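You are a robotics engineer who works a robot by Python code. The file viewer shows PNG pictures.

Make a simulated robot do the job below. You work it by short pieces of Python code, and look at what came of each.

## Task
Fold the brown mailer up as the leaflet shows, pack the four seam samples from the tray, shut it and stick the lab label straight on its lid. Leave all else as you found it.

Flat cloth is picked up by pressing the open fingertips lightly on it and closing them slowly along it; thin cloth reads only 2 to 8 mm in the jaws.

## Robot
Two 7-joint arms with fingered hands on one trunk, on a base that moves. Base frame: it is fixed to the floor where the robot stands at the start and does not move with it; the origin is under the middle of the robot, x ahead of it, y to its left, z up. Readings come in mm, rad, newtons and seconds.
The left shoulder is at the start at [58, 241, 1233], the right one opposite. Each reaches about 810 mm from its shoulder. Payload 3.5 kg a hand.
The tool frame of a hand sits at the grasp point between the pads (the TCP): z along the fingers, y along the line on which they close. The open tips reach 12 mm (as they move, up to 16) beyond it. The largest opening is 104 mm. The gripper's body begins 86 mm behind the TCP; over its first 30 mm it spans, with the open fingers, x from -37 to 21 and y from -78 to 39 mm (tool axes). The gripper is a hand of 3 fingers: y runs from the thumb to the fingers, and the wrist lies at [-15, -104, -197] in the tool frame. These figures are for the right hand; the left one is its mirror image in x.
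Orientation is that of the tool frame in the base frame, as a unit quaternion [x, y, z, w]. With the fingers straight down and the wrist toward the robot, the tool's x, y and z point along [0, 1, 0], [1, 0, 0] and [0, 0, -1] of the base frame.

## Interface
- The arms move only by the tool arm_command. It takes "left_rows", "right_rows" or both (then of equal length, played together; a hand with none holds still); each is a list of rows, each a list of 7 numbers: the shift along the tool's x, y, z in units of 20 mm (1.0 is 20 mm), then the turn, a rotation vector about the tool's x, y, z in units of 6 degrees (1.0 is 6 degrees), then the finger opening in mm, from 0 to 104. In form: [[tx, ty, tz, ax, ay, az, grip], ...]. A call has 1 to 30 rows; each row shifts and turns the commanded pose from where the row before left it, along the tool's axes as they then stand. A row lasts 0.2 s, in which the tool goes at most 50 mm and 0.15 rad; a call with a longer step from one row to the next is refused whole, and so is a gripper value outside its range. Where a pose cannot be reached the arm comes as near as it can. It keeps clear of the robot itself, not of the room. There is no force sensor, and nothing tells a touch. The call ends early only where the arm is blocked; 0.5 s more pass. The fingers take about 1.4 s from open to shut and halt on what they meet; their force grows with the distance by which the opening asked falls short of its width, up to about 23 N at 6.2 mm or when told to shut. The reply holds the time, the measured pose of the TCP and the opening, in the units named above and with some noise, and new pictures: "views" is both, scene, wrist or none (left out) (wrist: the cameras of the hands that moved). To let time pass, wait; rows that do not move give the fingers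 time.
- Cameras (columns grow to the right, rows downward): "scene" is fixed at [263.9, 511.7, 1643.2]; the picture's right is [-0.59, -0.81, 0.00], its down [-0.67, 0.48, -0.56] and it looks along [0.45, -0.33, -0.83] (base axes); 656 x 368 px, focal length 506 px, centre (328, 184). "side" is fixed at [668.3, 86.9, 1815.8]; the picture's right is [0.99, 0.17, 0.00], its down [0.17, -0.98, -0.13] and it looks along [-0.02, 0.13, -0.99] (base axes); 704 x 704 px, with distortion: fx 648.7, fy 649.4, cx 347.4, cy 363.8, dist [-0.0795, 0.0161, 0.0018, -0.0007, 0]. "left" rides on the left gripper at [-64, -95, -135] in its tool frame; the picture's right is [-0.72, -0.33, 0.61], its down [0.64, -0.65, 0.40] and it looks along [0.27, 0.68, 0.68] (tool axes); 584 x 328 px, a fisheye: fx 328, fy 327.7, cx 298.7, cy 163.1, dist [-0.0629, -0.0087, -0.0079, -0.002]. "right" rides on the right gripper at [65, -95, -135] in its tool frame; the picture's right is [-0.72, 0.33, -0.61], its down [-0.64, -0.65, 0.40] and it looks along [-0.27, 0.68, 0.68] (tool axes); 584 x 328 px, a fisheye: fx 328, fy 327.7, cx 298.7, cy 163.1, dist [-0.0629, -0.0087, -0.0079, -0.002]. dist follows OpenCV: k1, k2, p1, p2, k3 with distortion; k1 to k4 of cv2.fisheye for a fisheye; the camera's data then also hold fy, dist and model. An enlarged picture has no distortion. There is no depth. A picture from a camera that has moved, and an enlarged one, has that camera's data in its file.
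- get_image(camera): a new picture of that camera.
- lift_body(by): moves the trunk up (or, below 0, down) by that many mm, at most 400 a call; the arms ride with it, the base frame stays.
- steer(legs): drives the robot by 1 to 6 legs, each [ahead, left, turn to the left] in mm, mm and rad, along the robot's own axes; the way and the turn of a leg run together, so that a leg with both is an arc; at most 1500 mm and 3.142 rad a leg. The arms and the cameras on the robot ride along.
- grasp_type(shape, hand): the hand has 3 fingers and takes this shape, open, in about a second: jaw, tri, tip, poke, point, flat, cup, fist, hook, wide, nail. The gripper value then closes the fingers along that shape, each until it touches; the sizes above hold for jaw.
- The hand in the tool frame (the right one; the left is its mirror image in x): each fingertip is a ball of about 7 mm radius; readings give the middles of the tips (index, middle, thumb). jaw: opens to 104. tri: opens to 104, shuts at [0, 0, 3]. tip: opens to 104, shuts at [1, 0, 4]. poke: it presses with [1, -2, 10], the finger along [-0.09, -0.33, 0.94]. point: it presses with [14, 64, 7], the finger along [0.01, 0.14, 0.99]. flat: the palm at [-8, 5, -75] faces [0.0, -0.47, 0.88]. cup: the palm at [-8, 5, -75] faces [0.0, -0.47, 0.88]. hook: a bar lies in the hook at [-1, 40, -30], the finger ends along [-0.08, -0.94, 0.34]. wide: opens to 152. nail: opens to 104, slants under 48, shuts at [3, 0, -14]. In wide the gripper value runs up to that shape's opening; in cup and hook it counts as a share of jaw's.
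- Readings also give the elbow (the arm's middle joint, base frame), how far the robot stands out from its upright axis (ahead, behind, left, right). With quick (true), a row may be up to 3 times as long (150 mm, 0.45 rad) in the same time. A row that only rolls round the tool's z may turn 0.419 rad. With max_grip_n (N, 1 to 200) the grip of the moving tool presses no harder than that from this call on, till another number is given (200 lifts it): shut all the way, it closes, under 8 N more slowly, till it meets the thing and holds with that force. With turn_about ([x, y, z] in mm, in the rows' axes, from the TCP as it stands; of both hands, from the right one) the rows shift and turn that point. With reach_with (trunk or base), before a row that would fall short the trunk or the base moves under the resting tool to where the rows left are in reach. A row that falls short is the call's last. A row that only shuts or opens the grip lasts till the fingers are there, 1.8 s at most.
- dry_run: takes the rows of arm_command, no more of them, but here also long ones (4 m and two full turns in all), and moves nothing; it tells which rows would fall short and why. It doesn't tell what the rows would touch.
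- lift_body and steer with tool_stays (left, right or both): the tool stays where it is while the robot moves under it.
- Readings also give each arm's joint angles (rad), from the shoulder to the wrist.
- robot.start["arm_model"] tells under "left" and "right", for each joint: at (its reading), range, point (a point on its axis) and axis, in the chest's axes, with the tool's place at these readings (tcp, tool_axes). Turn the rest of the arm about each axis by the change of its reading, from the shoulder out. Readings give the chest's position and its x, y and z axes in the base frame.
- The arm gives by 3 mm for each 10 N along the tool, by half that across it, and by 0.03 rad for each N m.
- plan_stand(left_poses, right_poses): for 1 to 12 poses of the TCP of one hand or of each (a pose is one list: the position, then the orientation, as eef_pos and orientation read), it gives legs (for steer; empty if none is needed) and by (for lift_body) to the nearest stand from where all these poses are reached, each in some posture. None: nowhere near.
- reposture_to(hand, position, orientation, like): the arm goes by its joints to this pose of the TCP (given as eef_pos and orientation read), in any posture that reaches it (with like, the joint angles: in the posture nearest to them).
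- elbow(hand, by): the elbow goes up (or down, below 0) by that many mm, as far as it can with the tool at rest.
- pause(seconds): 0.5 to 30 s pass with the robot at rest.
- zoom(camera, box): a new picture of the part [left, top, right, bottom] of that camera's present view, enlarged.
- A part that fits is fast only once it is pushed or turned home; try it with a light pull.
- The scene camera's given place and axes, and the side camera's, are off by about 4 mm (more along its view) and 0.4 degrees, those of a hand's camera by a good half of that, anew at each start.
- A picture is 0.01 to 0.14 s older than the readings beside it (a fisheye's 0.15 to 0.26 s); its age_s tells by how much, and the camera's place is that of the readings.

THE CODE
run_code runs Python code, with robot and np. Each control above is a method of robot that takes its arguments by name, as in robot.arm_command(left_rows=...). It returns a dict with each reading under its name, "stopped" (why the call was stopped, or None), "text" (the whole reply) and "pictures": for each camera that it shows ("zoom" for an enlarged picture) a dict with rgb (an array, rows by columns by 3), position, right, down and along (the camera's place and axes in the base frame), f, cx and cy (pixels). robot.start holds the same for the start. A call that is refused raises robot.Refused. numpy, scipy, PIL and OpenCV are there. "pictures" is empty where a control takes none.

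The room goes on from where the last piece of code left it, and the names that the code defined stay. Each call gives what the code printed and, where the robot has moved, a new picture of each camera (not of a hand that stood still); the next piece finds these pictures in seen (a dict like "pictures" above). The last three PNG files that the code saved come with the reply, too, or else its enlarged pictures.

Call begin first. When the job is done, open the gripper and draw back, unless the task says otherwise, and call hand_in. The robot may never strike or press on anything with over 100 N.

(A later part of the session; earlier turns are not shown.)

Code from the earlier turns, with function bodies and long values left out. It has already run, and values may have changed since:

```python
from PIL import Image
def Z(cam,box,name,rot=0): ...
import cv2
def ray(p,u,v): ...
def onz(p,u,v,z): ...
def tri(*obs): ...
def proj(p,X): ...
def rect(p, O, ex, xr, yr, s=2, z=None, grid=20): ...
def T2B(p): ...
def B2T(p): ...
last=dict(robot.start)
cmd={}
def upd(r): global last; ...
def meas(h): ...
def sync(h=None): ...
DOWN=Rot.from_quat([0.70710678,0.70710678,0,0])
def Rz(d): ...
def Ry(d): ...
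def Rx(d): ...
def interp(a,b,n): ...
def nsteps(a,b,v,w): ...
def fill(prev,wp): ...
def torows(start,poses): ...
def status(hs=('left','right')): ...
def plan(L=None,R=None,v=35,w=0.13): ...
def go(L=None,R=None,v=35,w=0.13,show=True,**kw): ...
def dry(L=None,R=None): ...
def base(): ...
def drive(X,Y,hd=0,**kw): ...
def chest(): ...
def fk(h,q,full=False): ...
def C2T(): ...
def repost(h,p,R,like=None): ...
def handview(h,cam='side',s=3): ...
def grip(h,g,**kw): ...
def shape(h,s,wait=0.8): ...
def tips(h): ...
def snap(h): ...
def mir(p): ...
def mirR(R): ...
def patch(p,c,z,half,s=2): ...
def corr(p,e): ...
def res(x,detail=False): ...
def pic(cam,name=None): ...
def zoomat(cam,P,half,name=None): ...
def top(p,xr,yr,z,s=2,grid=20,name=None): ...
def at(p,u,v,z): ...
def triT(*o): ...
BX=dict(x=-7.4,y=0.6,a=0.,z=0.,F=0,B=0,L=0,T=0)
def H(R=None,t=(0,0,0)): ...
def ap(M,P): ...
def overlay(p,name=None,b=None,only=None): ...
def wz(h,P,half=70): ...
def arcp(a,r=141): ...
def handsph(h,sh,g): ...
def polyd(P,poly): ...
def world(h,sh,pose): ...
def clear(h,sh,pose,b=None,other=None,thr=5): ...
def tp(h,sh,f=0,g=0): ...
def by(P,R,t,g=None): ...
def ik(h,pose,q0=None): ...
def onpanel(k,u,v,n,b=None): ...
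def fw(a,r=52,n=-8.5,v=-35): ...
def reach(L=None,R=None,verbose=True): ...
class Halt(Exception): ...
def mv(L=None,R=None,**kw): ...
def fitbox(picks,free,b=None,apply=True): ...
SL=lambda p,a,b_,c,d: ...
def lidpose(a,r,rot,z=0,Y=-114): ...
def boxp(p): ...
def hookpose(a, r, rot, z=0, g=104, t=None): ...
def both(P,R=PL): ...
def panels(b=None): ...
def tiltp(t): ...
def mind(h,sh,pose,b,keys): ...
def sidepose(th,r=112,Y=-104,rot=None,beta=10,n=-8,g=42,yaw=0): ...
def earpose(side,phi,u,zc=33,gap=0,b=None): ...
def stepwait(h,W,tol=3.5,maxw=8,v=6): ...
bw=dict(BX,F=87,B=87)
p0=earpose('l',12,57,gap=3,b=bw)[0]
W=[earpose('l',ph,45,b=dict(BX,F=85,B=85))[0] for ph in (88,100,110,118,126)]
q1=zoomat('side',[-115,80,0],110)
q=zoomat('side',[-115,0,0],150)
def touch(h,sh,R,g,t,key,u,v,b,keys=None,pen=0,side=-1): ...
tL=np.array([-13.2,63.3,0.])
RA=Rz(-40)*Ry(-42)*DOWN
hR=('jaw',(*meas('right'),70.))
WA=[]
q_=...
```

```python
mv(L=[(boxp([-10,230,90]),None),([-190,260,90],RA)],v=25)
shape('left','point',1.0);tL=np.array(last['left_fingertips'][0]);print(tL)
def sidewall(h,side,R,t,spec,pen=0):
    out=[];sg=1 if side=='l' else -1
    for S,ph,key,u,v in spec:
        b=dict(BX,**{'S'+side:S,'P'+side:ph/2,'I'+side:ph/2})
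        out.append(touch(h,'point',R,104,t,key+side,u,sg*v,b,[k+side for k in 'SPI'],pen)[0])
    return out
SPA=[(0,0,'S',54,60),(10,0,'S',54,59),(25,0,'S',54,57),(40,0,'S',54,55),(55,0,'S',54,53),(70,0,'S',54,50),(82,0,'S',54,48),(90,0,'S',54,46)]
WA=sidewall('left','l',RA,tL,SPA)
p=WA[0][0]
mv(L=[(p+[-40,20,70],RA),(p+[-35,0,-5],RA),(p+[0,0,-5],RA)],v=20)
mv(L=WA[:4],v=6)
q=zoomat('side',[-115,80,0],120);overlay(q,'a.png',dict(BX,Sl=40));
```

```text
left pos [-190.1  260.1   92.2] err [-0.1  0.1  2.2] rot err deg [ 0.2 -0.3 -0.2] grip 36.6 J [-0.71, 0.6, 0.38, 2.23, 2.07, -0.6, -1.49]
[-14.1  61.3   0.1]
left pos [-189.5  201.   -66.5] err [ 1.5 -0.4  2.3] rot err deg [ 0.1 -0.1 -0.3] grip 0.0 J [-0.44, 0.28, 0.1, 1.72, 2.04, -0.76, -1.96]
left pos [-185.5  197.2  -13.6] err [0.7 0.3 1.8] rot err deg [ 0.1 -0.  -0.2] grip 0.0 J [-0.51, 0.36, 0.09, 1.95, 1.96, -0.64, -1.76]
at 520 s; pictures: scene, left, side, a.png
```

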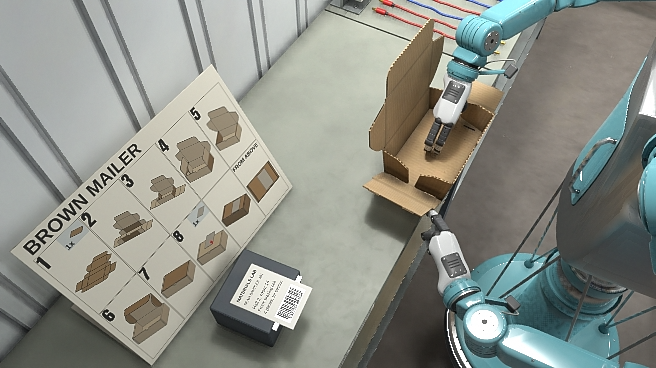

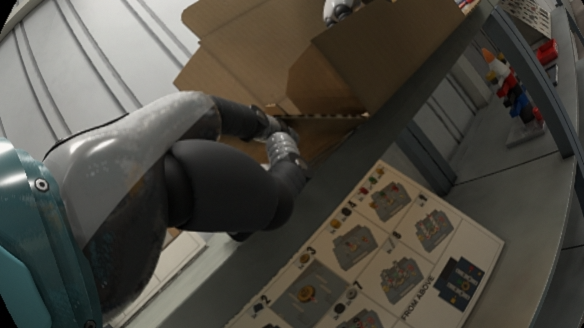

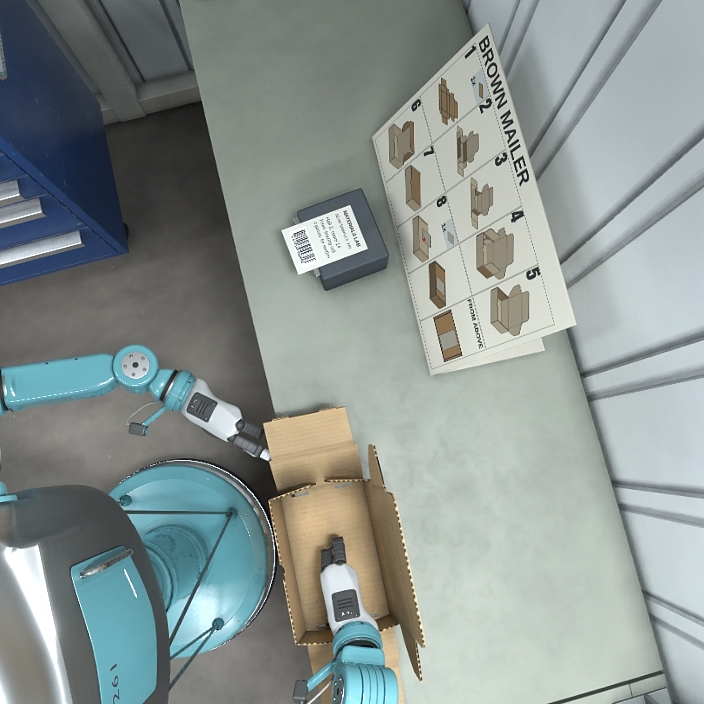

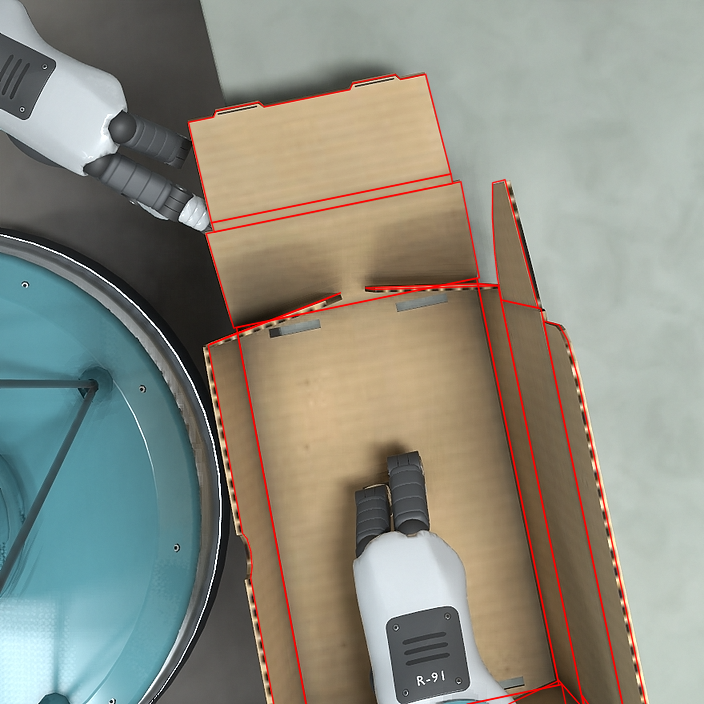

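```python
mv(L=WA[4:],v=5)
q=zoomat('side',[-115,80,0],120);overlay(q,'a.png',dict(BX,Sl=90,FEl=88,BEl=88))
q2=zoomat('scene',[-115,80,50],90);overlay(q2,'b.png',dict(BX,Sl=90,FEl=88,BEl=88));
```

```text
left pos [-179.1  154.5   15.5] err [ 0.3 -0.4  1.6] rot err deg [-0. -0. -0.] grip 96.2 J [-0.51, 0.42, -0.04, 2.1, 1.78, -0.44, -1.55]
at 524 s; pictures: scene, left, side, a.png, b.png
```

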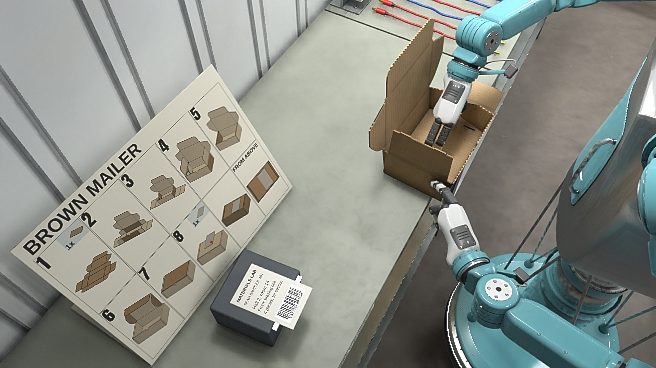

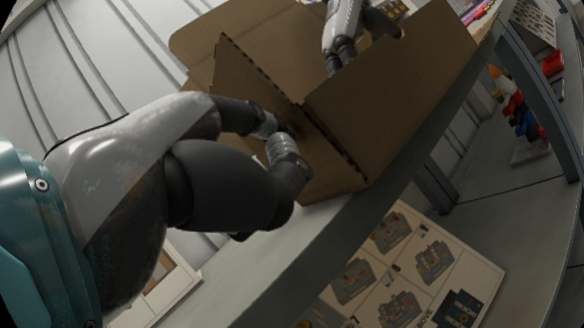

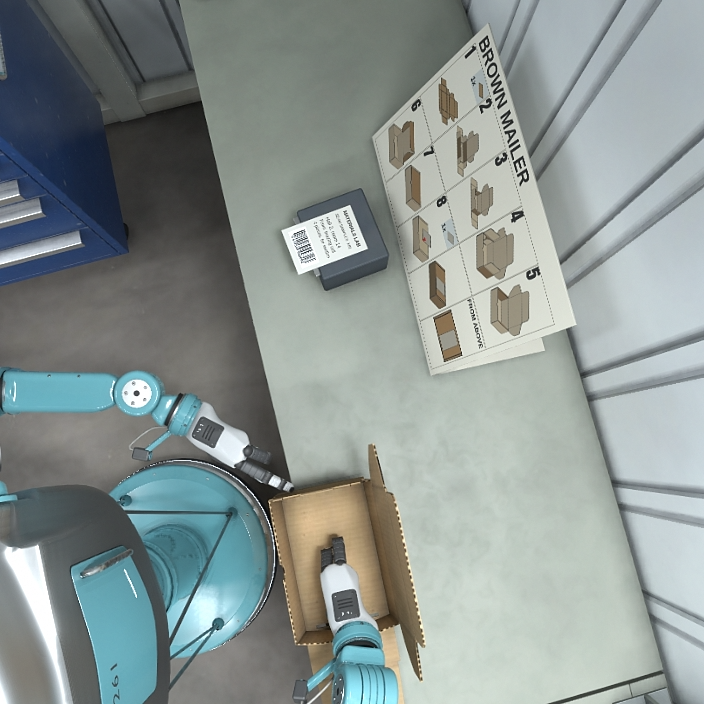

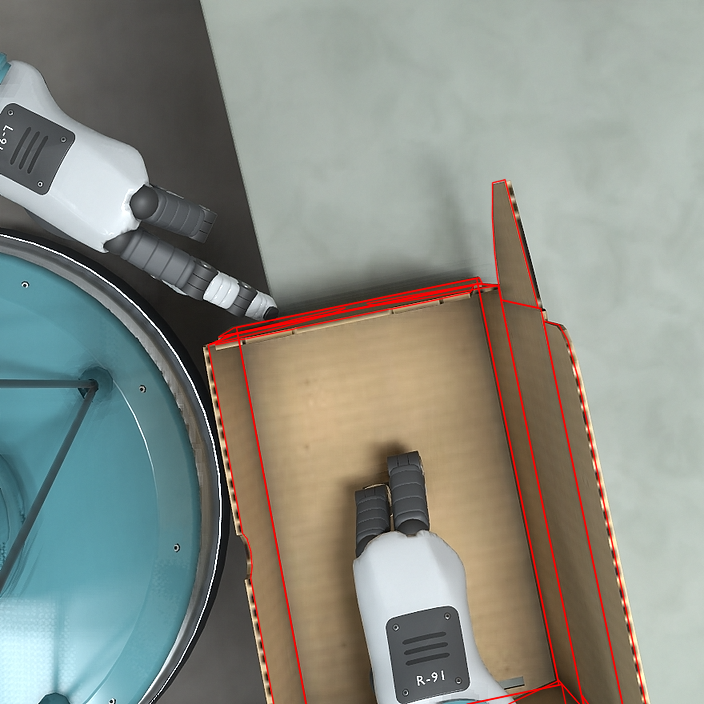

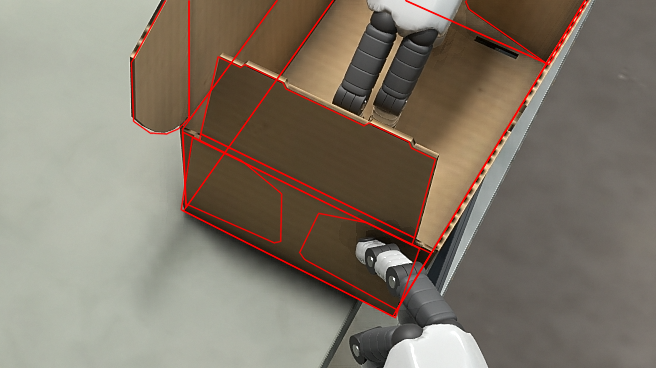

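```python
mv(L=[WA[6],WA[5],WA[4],WA[3]],v=10)
q2=zoomat('scene',[-115,110,60],90);overlay(q2,'b.png',dict(BX,Sl=60))
RB1=Rz(-72)*Ry(-38)*DOWN
SPB=[(50,0,'I',50,0),(62,0,'I',50,0),(72,6,'I',50,0),(82,12,'I',50,0),(91,20,'I',50,0),(91,35,'I',50,0),(91,50,'I',50,0),(91,65,'I',50,0),(91,80,'I',50,0)]
WB=sidewall('left','l',RB1,tL,SPB);q_=None
for s,ps in zip(SPB,WB):
    b=dict(BX,Sl=s[0],Pl=s[1]/2,Il=s[1]/2);q_,e=ik('left',ps,q_);print(s,ps[0],clear('left','point',ps,b,hR,thr=8),'|',clear('right',*hR,b,thr=10),np.round(q_,1),round(e,1))
```

```text
left pos [-184.7  197.8  -12.2] err [1.6 1.  3.2] rot err deg [ 0.  -0.2 -0.1] grip 0.2 J [-0.51, 0.37, 0.08, 1.95, 1.98, -0.63, -1.78]
(50, 0, 'I', 50, 0) [-105.2  242.4   52.7] Il-I3 0.1 | base-T3 0.3; table-T3 1.9 [ 0.1  0.7 -0.1  1.6  2.1 -1.2 -1.5] 0.0
(62, 0, 'I', 50, 0) [-106.2  221.8   69. ] Il-I3 0.1 | base-T3 0.3; table-T3 1.9 [ 0.1  0.8 -0.1  1.7  2.  -1.1 -1.4] 0.0
(72, 6, 'I', 50, 0) [-107.4  197.    81.5] Il-I3 0.1 | base-T3 0.3; table-T3 1.9 [ 0.1  0.7 -0.1  1.8  2.  -1.1 -1.4] 0.0
(82, 12, 'I', 50, 0) [-108.7  169.9   88. ] Il-I3 0.1 | base-T3 0.3; table-T3 1.9 [ 0.1  0.7 -0.2  1.9  1.9 -1.  -1.3] 0.0
(91, 20, 'I', 50, 0) [-110.   142.3   87.7] Il-I3 0.0 | base-T3 0.3; table-T3 1.9 [ 0.1  0.7 -0.2  1.9  1.8 -0.9 -1.2] 0.0
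(91, 35, 'I', 50, 0) [-110.7  128.6   83. ] Il-I3 0.0 | base-T3 0.3; table-T3 1.9 [ 0.1  0.7 -0.2  1.9  1.8 -0.9 -1.2] 0.0
(91, 50, 'I', 50, 0) [-111.3  116.6   74.8] Il-I3 0.0 | base-T3 0.3; table-T3 1.9 [ 0.1  0.6 -0.3  1.9  1.8 -0.9 -1.2] 0.0
(91, 65, 'I', 50, 0) [-111.8  107.2   63.9] Il-I3 0.0 | base-T3 0.3; table-T3 1.9 [ 0.1  0.6 -0.3  1.9  1.7 -0.9 -1.2] 0.0
(91, 80, 'I', 50, 0) [-112.1  101.2   52.6] Sl-T2 2.6; Pl-T2 0.1; Il-T2 0.1 | base-T3 0.3; table-T3 1.9 [ 0.1  0.6 -0.3  1.9  1.7 -0.9 -1.3] 0.0
at 525 s; pictures: scene, left, side, b.png
```

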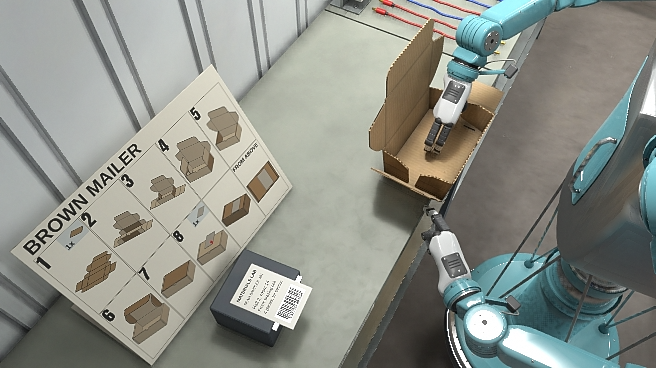

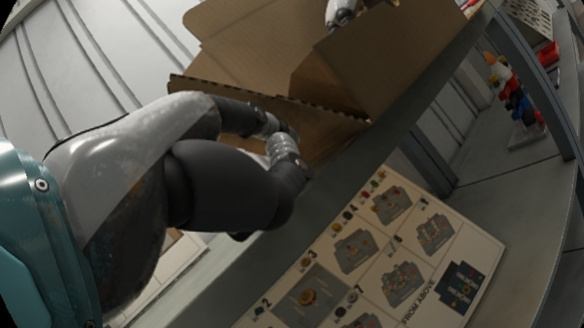

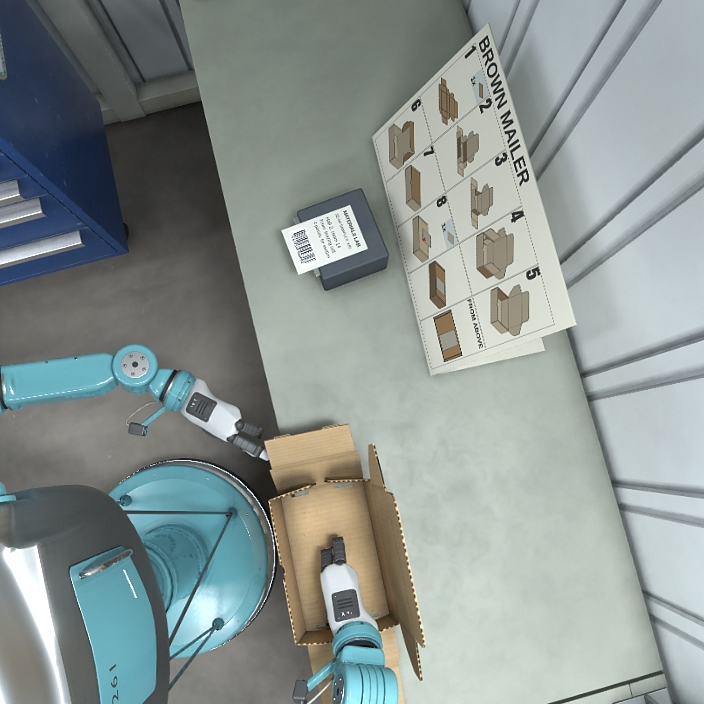

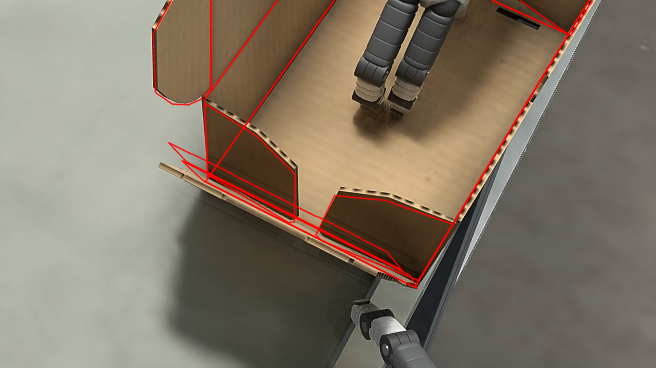

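```python
W0=sidewall('left','l',RB1,tL,[(44,0,'I',50,0)])[0]
WB[-1]=sidewall('left','l',Rz(-72)*Ry(-28)*DOWN,tL,[SPB[-1]])[0]
mv(L=[(WA[3][0]+[-10,50,10],RA),(W0[0]+[0,25,5],RB1),W0],v=20)
mv(L=WB[:5],v=8)
q2=zoomat('scene',[-115,100,70],90);overlay(q2,'a.png',dict(BX,Sl=91,Pl=10,Il=10,FEl=89,BEl=89))
mv(L=WB[5:],v=6)
q2=zoomat('scene',[-115,100,70],90);overlay(q2,'b.png',dict(BX,Sl=91,Pl=40,Il=40,FEl=89,BEl=89))
q=zoomat('side',[-115,60,0],120);overlay(q,'c.png',dict(BX,Sl=91,Pl=40,Il=40,FEl=89,BEl=89));
```

```text
left pos [-102.4  251.    44.3] err [ 2.3 -1.2  2.3] rot err deg [-0.  -0.2 -0. ] grip 0.2 J [0.11, 0.78, -0.1, 1.56, 2.1, -1.18, -1.58]
left pos [-109.5  142.1   90.3] err [ 0.5 -0.2  2.6] rot err deg [-0.1 -0.1  0. ] grip 0.2 J [0.14, 0.74, -0.25, 1.92, 1.87, -0.91, -1.23]
left pos [-112.7  105.8   62.9] err [ 1.2 -0.8  2.6] rot err deg [-0.2  0.   0. ] grip 0.2 J [0.26, 0.74, -0.46, 1.98, 1.54, -0.84, -0.93]
at 535 s; pictures: scene, left, side, a.png, b.png, c.png
```

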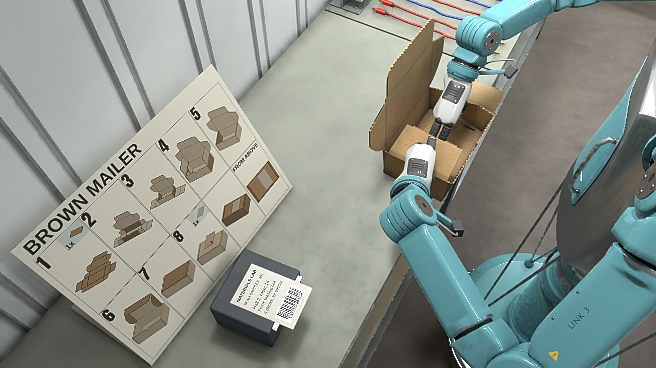

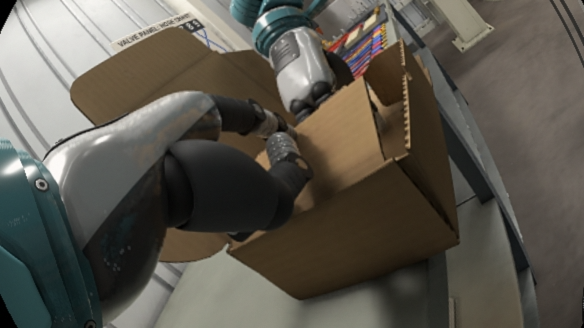

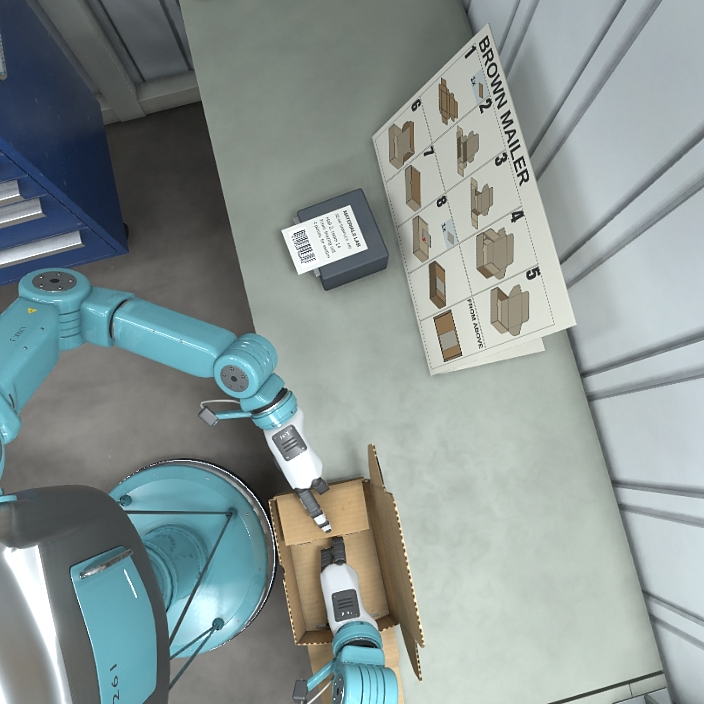

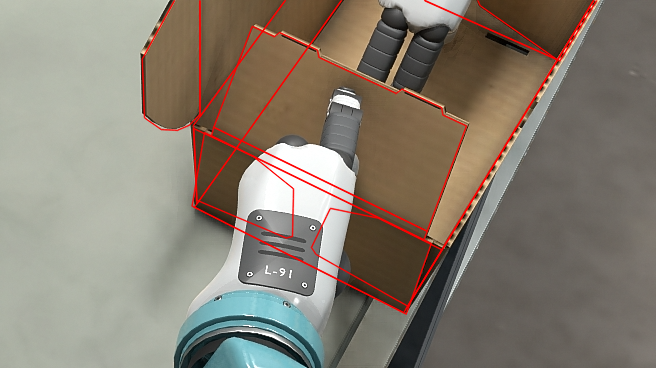

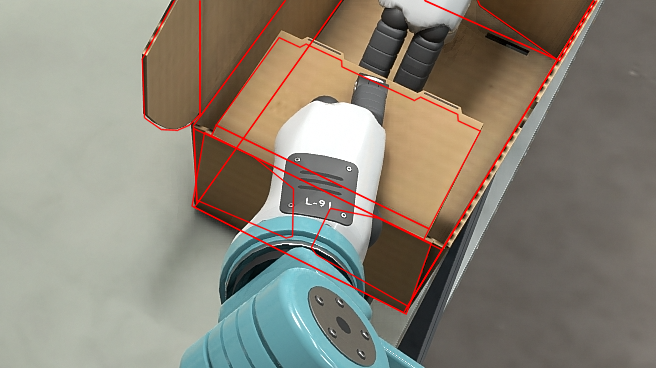

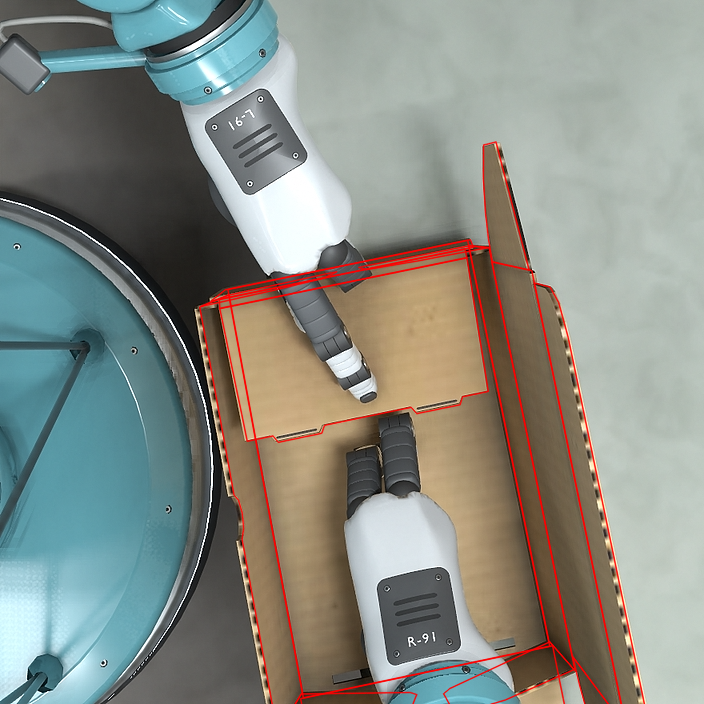

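```python
mv(L=[WB[7],WB[6],WB[5],WB[4],WB[3],WB[2],WB[1],(WB[1][0]+[0,30,25],RB1)],v=14)
holdR=(boxp([2,-53,0]),Rz(BX['a']+90)*DOWN,30.)
mv(R=[(boxp([2,-42,26]),None),(boxp([2,-50,26]),None,30)],v=10);upd(robot.pause(seconds=0.8))
mv(R=[(boxp([2,-53,22]),None),holdR],v=6)
shape('left','jaw',0.5)
q2=zoomat('scene',[-115,100,70],90);overlay(q2,'a.png',dict(BX,Sl=55,Pl=15,Il=15))
def rollpose(side,ph,uf,zt,gap=0.5,S=91,sq=0):
    b=dict(BX,**{'S'+side:S,'P'+side:ph/2,'I'+side:ph/2,'FE'+side:89,'BE'+side:89})
    sg=1 if side=='l' else -1
    Pf=onpanel('I'+side,uf,0,-8,b);Pt=onpanel('S'+side,zt,0,-8.1-gap,b)
    d=Pf-Pt;g=np.linalg.norm(d)-14.5;tilt=np.degrees(np.arcsin(d[2]/np.linalg.norm(d)))
    R=Rz(BX['a']-sg*90)*Ry(-tilt)*DOWN
    return by((Pf+Pt)/2,R,[0,0,3.6],max(0,g-sq)),b,tilt
hR=('jaw',(*meas('right'),30.));q_=None
SPC=[(60,48,60),(75,48,60),(90,48,58),(105,48,54),(120,48,48),(135,47,42),(150,46,36),(162,45,32),(172,45,29),(179,45,28)]
for s in SPC:
    ps,b,t=rollpose('l',*s);q_,e=ik('left',ps,q_);print(s,round(t),ps[0],round(ps[2]),clear('left','jaw',ps,b,hR,thr=4),np.round(q_,1),round(e,1))
```

```text
left pos [-105.7  251.    96.2] err [ 0.5 -0.7  2.2] rot err deg [-0.1 -0.1 -0.1] grip 0.2 J [0.08, 0.87, -0.04, 1.72, 2.14, -1.13, -1.45]
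right pos [-114.2  -53.5   26.6] err [-0.5  0.5  0.6] rot err deg [-0.1 -0.2  0. ] grip 39.5 J [1.03, 0.65, -1.31, 1.85, 1.28, -0.96, -0.47]
right pos [-112.8  -54.8   13.8] err [ 1.   2.2 13.8] rot err deg [-0.3 -0.4  0. ] grip 31.3 J [1.01, 0.64, -1.32, 1.82, 1.27, -0.94, -0.5]
(60, 48, 60) 41 [-108.6   89.2   85.7] 52 Sl-T3 1.1; Il-I3 -0.2 [ 0.4  0.6 -0.4  1.6  1.9 -1.3 -1.4] 0.0
(75, 48, 60) 30 [-108.8   85.    80.5] 52 Sl-T3 1.2; Il-I3 -0.2 [ 0.5  0.6 -0.5  1.7  1.7 -1.2 -1.2] 0.0
(90, 48, 58) 20 [-109.    82.4   73.3] 51 Sl-T3 1.2; Il-I3 -0.2 [ 0.6  0.6 -0.6  1.8  1.6 -1.2 -1. ] 0.0
(105, 48, 54) 11 [-109.    81.6   64.8] 49 Sl-T3 1.1; Il-I3 -0.2 [ 0.6  0.6 -0.7  1.8  1.4 -1.3 -0.9] 0.0
(120, 48, 48) 5 [-109.    82.5   55.3] 46 Sl-T3 1.1; Il-I3 -0.1 [ 0.7  0.6 -0.7  1.8  1.3 -1.3 -0.8] 0.0
(135, 47, 42) 1 [-108.8   85.5   46.8] 39 Sl-T3 1.0; Il-M3 -0.2 [ 0.7  0.6 -0.8  1.8  1.3 -1.4 -0.8] 0.0
(150, 46, 36) -3 [-108.6   89.8   39.3] 30 Sl-T3 0.8; Il-M3 -0.3 [ 0.7  0.5 -0.8  1.8  1.2 -1.4 -0.7] 0.0
(162, 45, 32) -5 [-108.4   93.8   34.8] 22 Sl-T3 0.5; Il-M3 -0.6 [ 0.7  0.5 -0.8  1.8  1.2 -1.4 -0.7] 0.0
(172, 45, 29) -8 [-108.2   97.4   31.5] 15 Sl-T3 0.1; Il-M3 -1.0 [ 0.8  0.5 -0.8  1.8  1.2 -1.4 -0.7] 0.0
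(179, 45, 28) -11 [-108.1   99.9   30.1] 10 FEl-T3 3.8; Sl-T3 -0.3; Il-M3 -1.4 [ 0.8  0.5 -0.9  1.8  1.1 -1.5 -0.7] 0.0
at 544 s; pictures: scene, right, left, side, a.png
```

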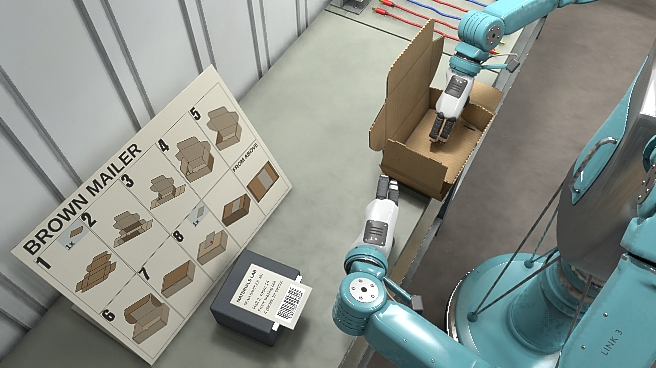

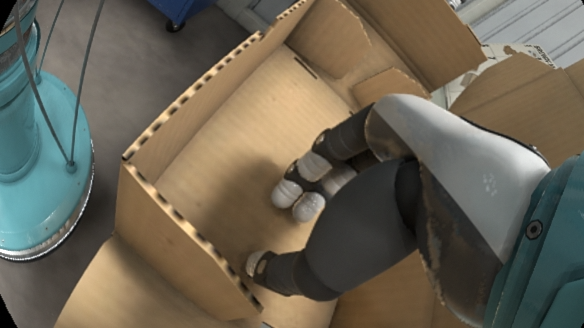

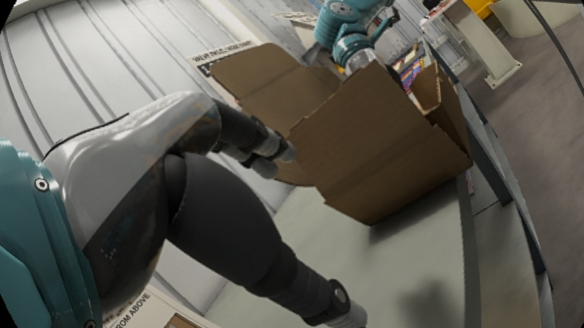

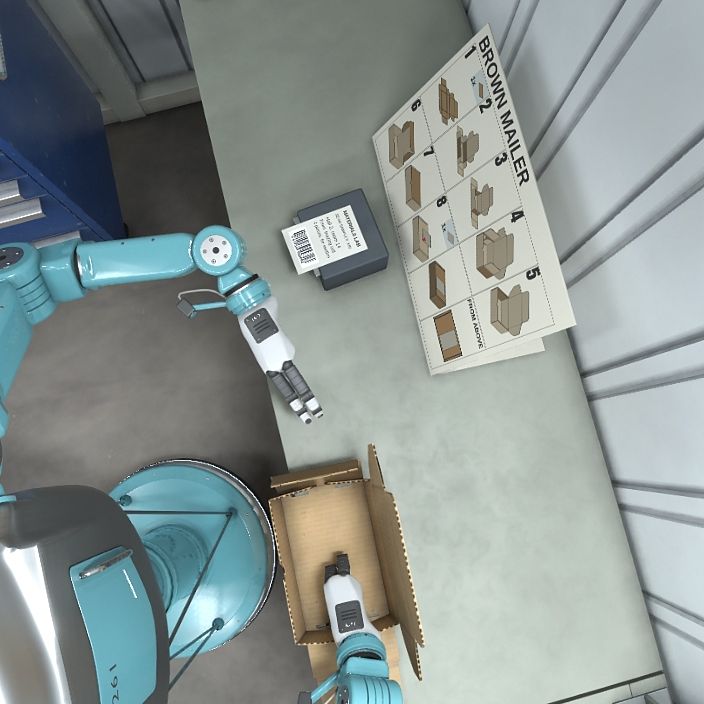

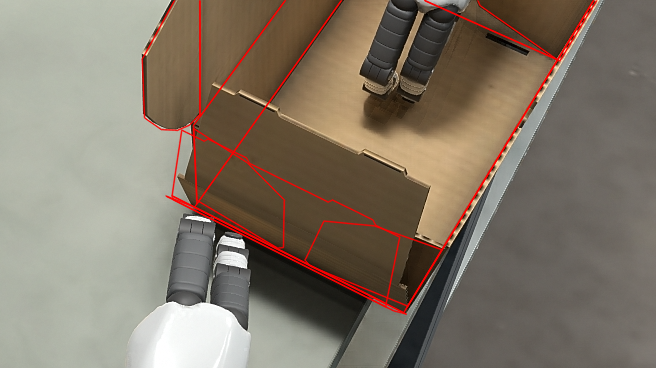

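```python
def rollin(h,side):
    ps60,b,t=rollpose(side,60,48,60);out=[]
    for S,ph in ((52,40),(62,45),(72,50),(82,55)):
        b=dict(BX,**{'S'+side:S,'P'+side:ph/2,'I'+side:ph/2})
        out.append(touch(h,'jaw',ps60[1],52,[0,33.3,3.6],'I'+side,48,0,b,[k+side for k in 'SPI'])[0])
    return out
W=rollin('left','l')
mv(L=[(W[0][0]+[0,25,5],W[0][1],52)],v=15);upd(robot.pause(seconds=0.8))
mv(L=W,v=7)
WC=[rollpose('l',*s)[0] for s in SPC]
WC=[(w[0],w[1],52 if i<4 else w[2]) for i,w in enumerate(WC)]
mv(L=WC[:4],v=5,w=0.06)
bb=dict(BX,Sl=91,Pl=52,Il=53,FEl=89,BEl=89)
q=zoomat('side',[-115,60,0],120);overlay(q,'c.png',bb)
q3=zoomat('right',[-108,85,40],90,'b.png');
```

```text
left pos [-103.3  211.2   97. ] err [0.6 0.5 2. ] rot err deg [ 0.  -0.2 -0.2] grip 50.3 J [0.44, 0.74, -0.29, 1.46, 2.14, -1.5, -1.54]
left pos [-107.   110.    96.7] err [0.6 0.3 2.4] rot err deg [-0.1 -0.1 -0.1] grip 52.8 J [0.45, 0.61, -0.41, 1.63, 2.0, -1.28, -1.4]
left pos [-108.2   80.5   67.3] err [ 0.8 -1.1  2.5] rot err deg [-0.5 -0.1 -0.1] grip 52.9 J [0.68, 0.62, -0.72, 1.84, 1.47, -1.24, -0.89]
at 555 s; pictures: scene, left, side, c.png, b.png
```

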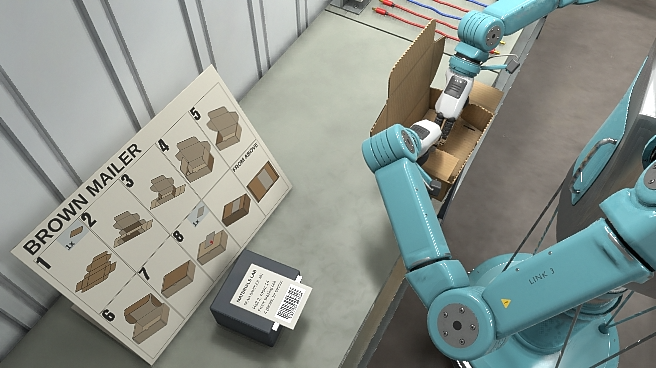

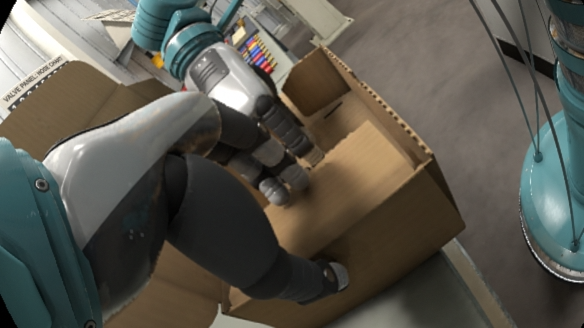

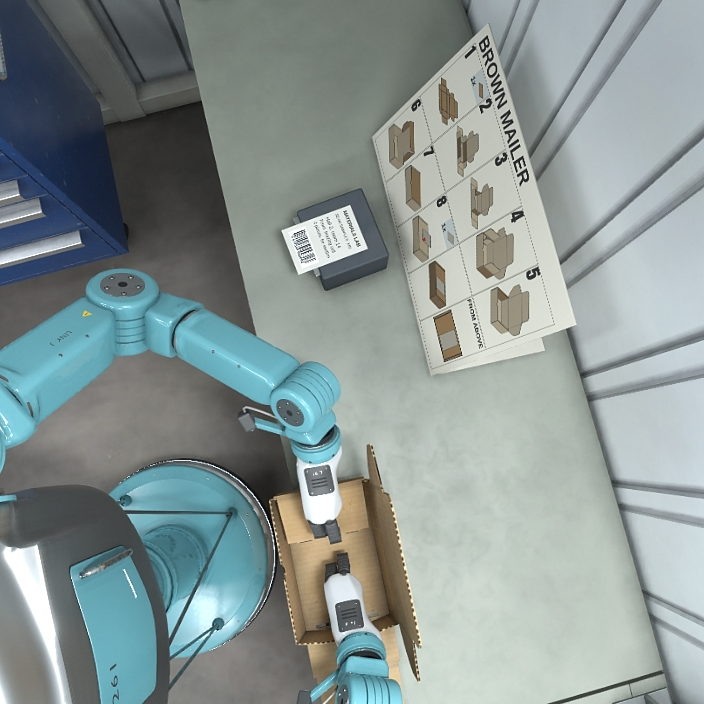

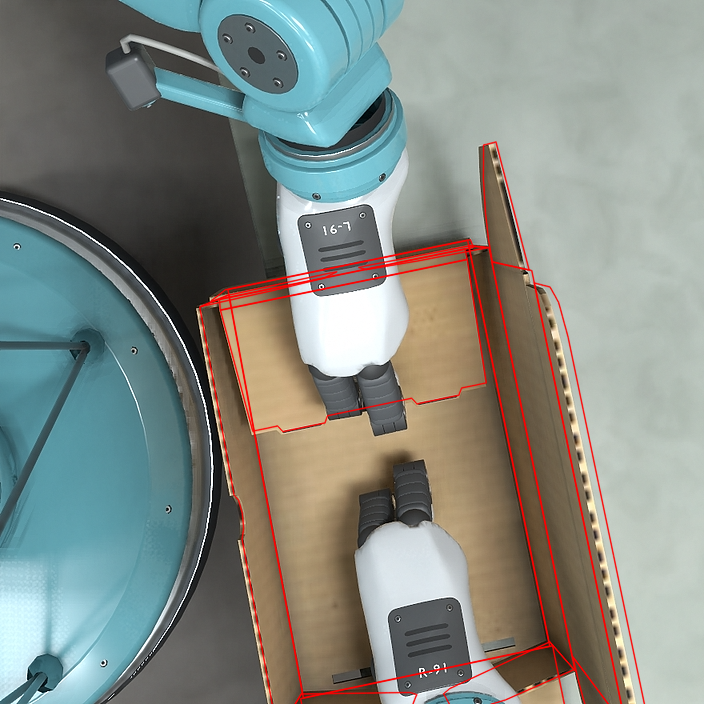

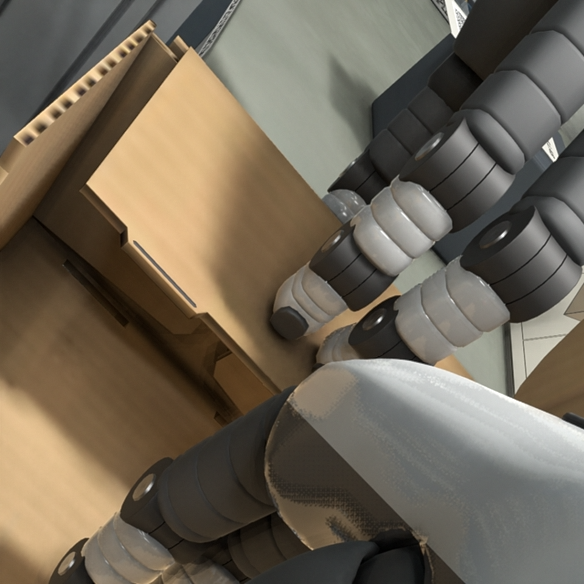

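```python
SPC2=[(112,48,51),(120,48,48),(128,47,45),(135,47,42),(143,46,39),(150,46,36),(156,45,34),(162,45,32)]
WC=[rollpose('l',*s)[0] for s in SPC2];WC=[(w[0]-[0,0,1.5],w[1],w[2]) for w in WC]
print([round(w[2]) for w in WC])
stepwait('left',WC,tol=2.5,v=4)
bb=dict(BX,Sl=91,Pl=81,Il=81,FEl=89,BEl=89)
q=zoomat('side',[-115,60,0],120);overlay(q,'c.png',bb)
q3=zoomat('right',[-108,95,35],80,'b.png');overlay(q3,'a.png',bb);
```

```text
[48, 46, 42, 39, 34, 30, 26, 22]
left pos [-107.5   93.    37.4] err [ 0.9 -0.9  4.1] rot err deg [-0.1 -0.2 -0.1] grip 23.1 J [0.79, 0.57, -0.88, 1.83, 1.21, -1.37, -0.71]
at 562 s; pictures: scene, right, left, side, c.png, b.png, a.png
```

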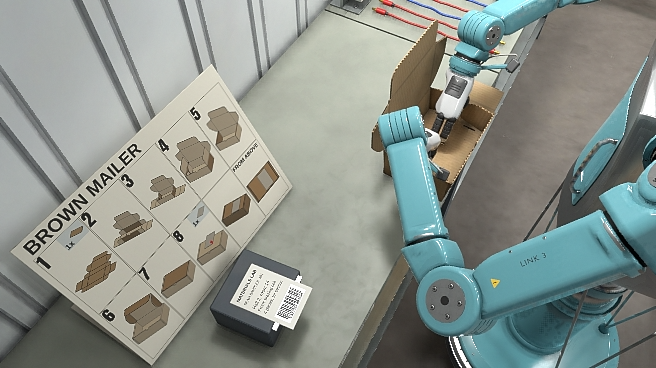

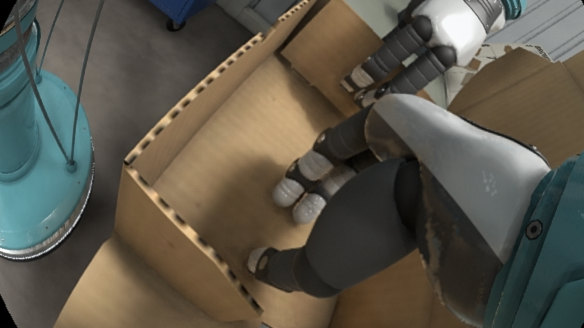

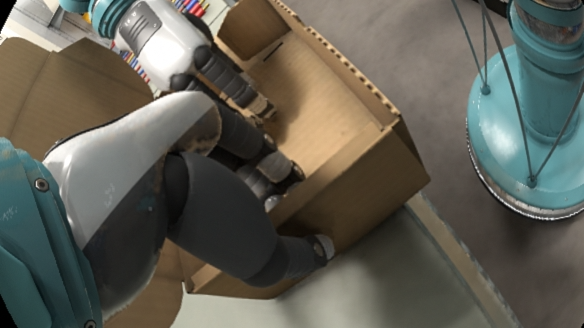

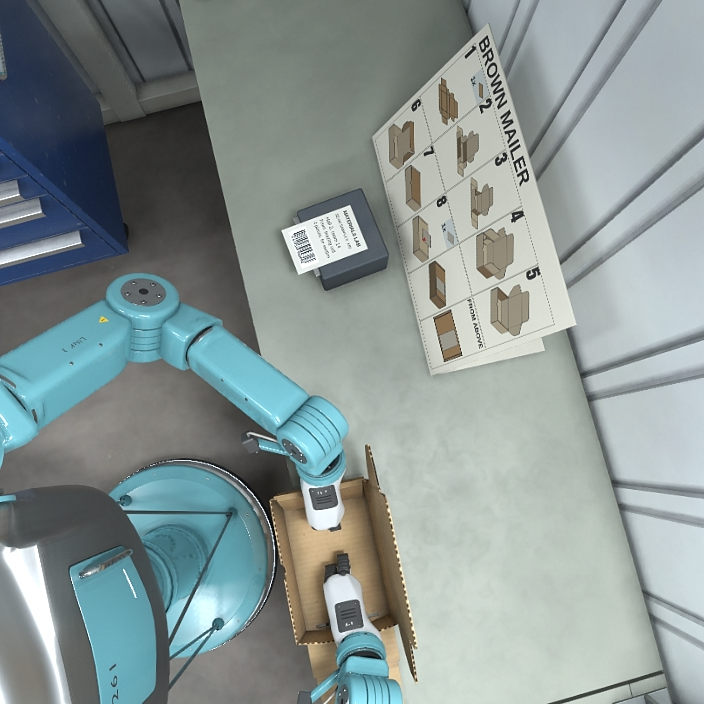

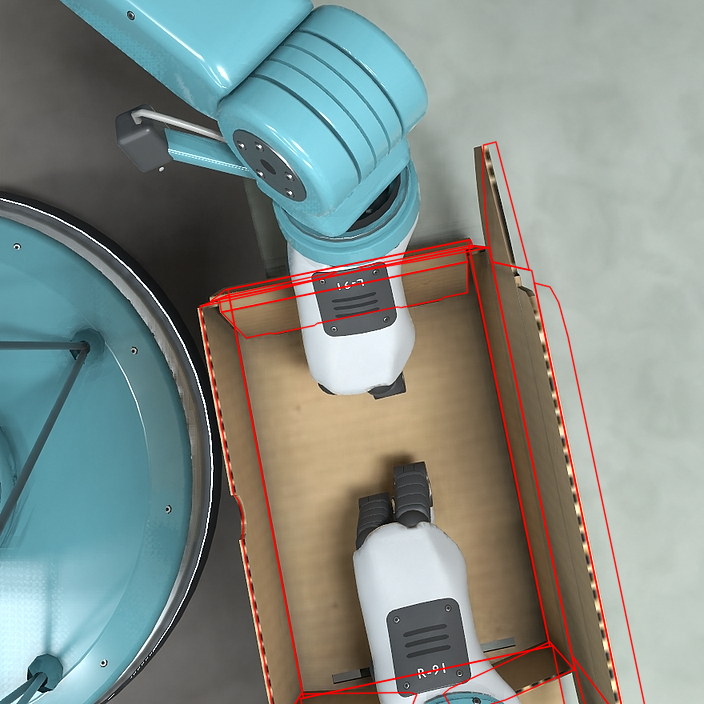

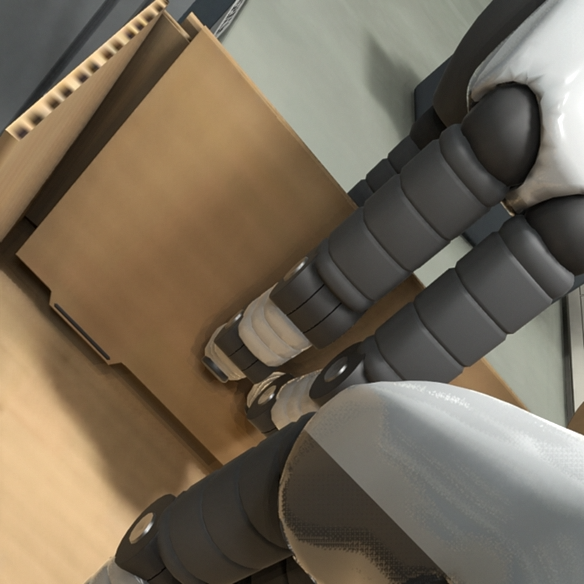

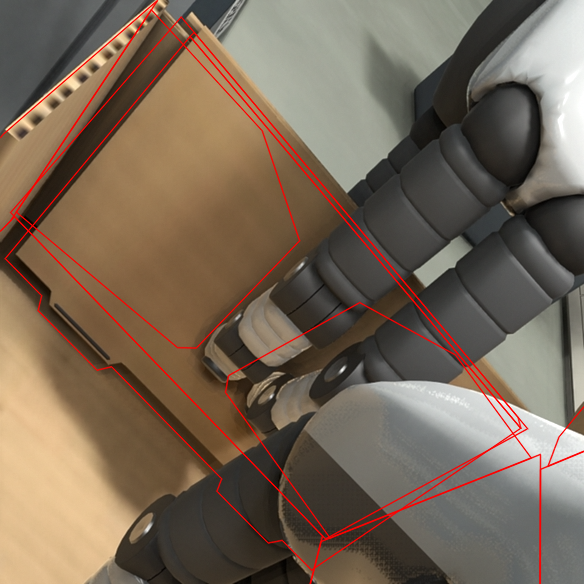

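```python
SPC3=[(168,45,31),(174,45,30),(179,45,29)]
WC=[rollpose('l',*s,gap=0)[0] for s in SPC3];Rf=WC[0][1];WC=[(w[0]-[0,0,2],Rf,w[2]) for w in WC]
print([round(w[2]) for w in WC])
ims=[]
for w in WC+[(WC[-1][0],Rf,5.)]:
    stepwait('left',[w],tol=2,v=3,maxw=4);ims.append(zoomat('right',[-130,100,20],55)['rgb'])
Image.fromarray(np.vstack([np.hstack(ims[:2]),np.hstack(ims[2:])])).save('a.png')
```

```text
[18, 13, 9]
left pos [-107.5   94.3   36.6] err [ 0.9 -1.3  5.5] rot err deg [-0.3  0.1 -0.2] grip 19.1 J [0.81, 0.55, -0.91, 1.83, 1.18, -1.41, -0.68]
fingers stay at 17.5 for 13.21996203838495
fingers stay at 15.8 for 9.476291621406641
fingers stay at 15.8 for 5.0
at 571 s; pictures: scene, left, side, a.png
```

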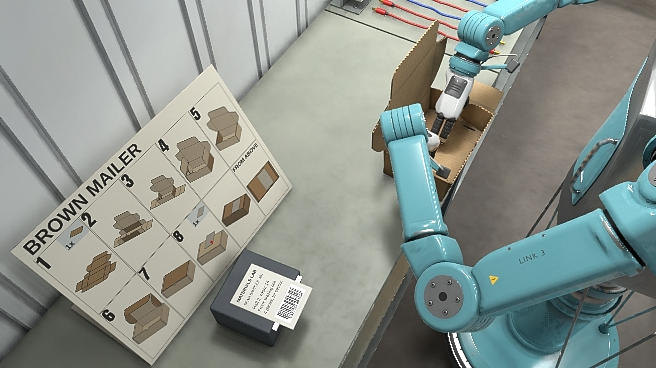

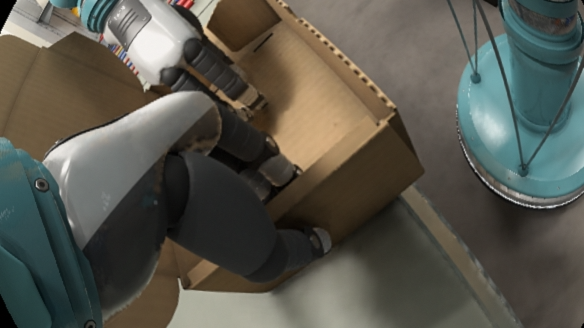

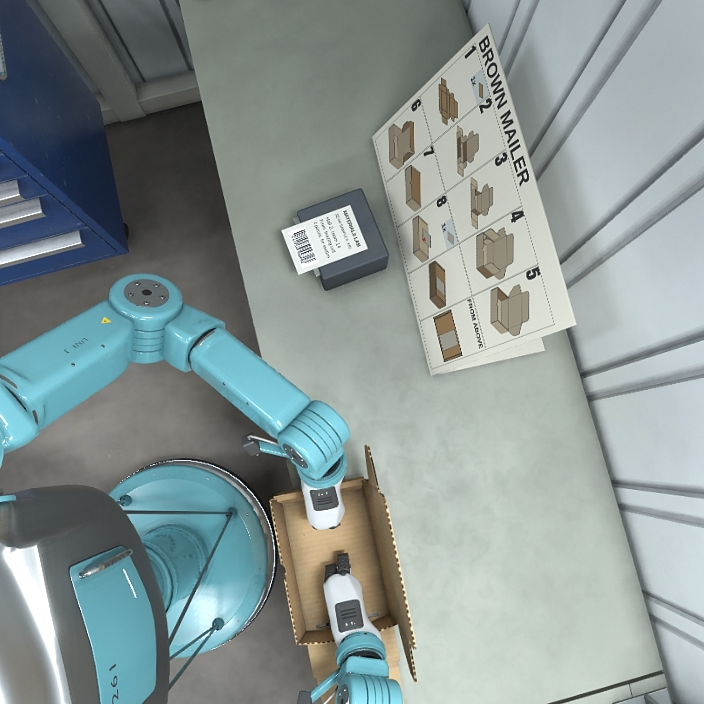

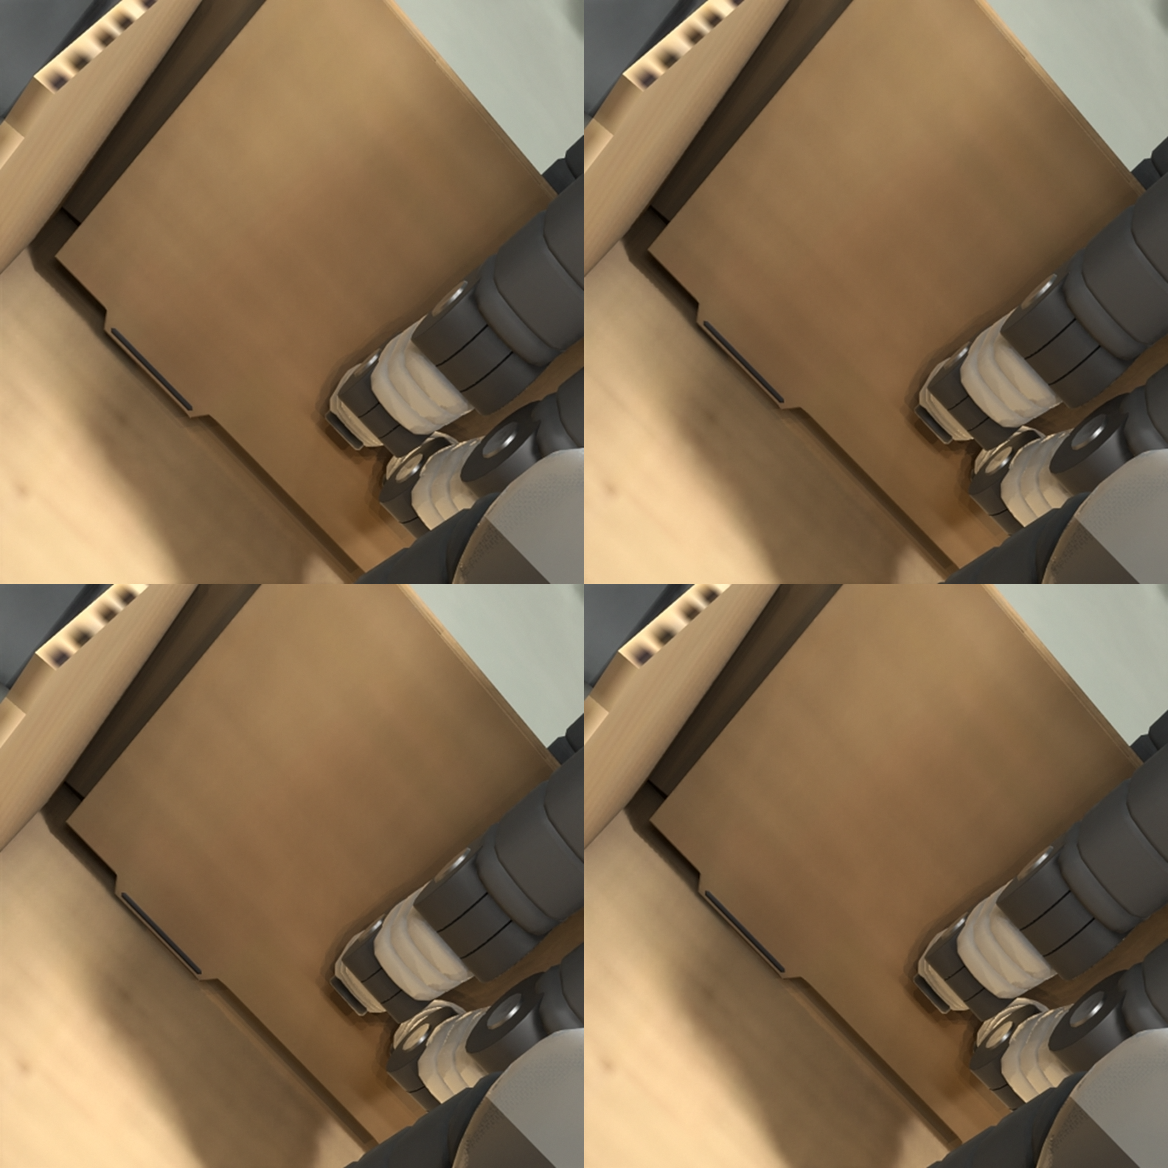

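```python
def tobox(P): return Rz(-BX['a']).apply(np.array(P)-[BX['x'],BX['y'],0])
status(['left']);print(tobox(tips('left')))
pm=meas('left')[0];c=cmd['left'][0].copy();c[2]=pm[2]-1
ims=[]
for tl in (-6,0,6):
    mv(L=[(c,Rz(BX['a']-90)*Ry(-tl)*DOWN,0)],v=2,w=0.03);upd(robot.pause(seconds=1));print(last['left_grip_width'],tobox(tips('left')))
    ims.append(zoomat('right',[-130,100,35],75)['rgb'])
ims.append(zoomat('left',[-150,100,45],80)['rgb'])
Image.fromarray(np.vstack([np.hstack(ims[:2]),np.hstack([cv2.resize(i,(584,584)) for i in ims[2:]])])).save('a.png')
```

```text
left pos [-107.2   97.7   34.5] err [ 0.9 -1.8  5.9] rot err deg [-0.5 -0.1 -0.2] grip 15.8 J [0.8, 0.56, -0.91, 1.83, 1.18, -1.4, -0.69]
[[ -4.8  89.7  31.4]
 [ 12.1  89.   29.7]
 [  2.  114.2  34. ]]
left pos [-107.8   97.8   36. ] err [ 0.4 -1.7  2.5] rot err deg [ 0.  -0.1 -0.1] grip 15.3 J [0.78, 0.58, -0.88, 1.84, 1.21, -1.38, -0.71]
15.0 [[ -5.4  89.8  33.3]
 [ 11.5  89.1  31.7]
 [  1.3 114.4  35.1]]
left pos [-107.    98.9   35.8] err [ 1.2 -0.6  2.3] rot err deg [ 0.1 -0.2 -0.2] grip 14.9 J [0.73, 0.61, -0.83, 1.83, 1.3, -1.31, -0.8]
14.9 [[ -3.3  89.6  33.5]
 [ 12.1  89.7  32.8]
 [  1.8 114.6  34.4]]
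left pos [-106.9   99.2   35.8] err [ 1.3 -0.3  2.3] rot err deg [ 0.  -0.1 -0.3] grip 15.0 J [0.68, 0.63, -0.78, 1.8, 1.4, -1.25, -0.9]
14.5 [[ -6.6  91.1  34.6]
 [ 12.3  89.5  34.6]
 [  0.4 113.6  32.9]]
at 577 s; pictures: scene, left, side, a.png
```

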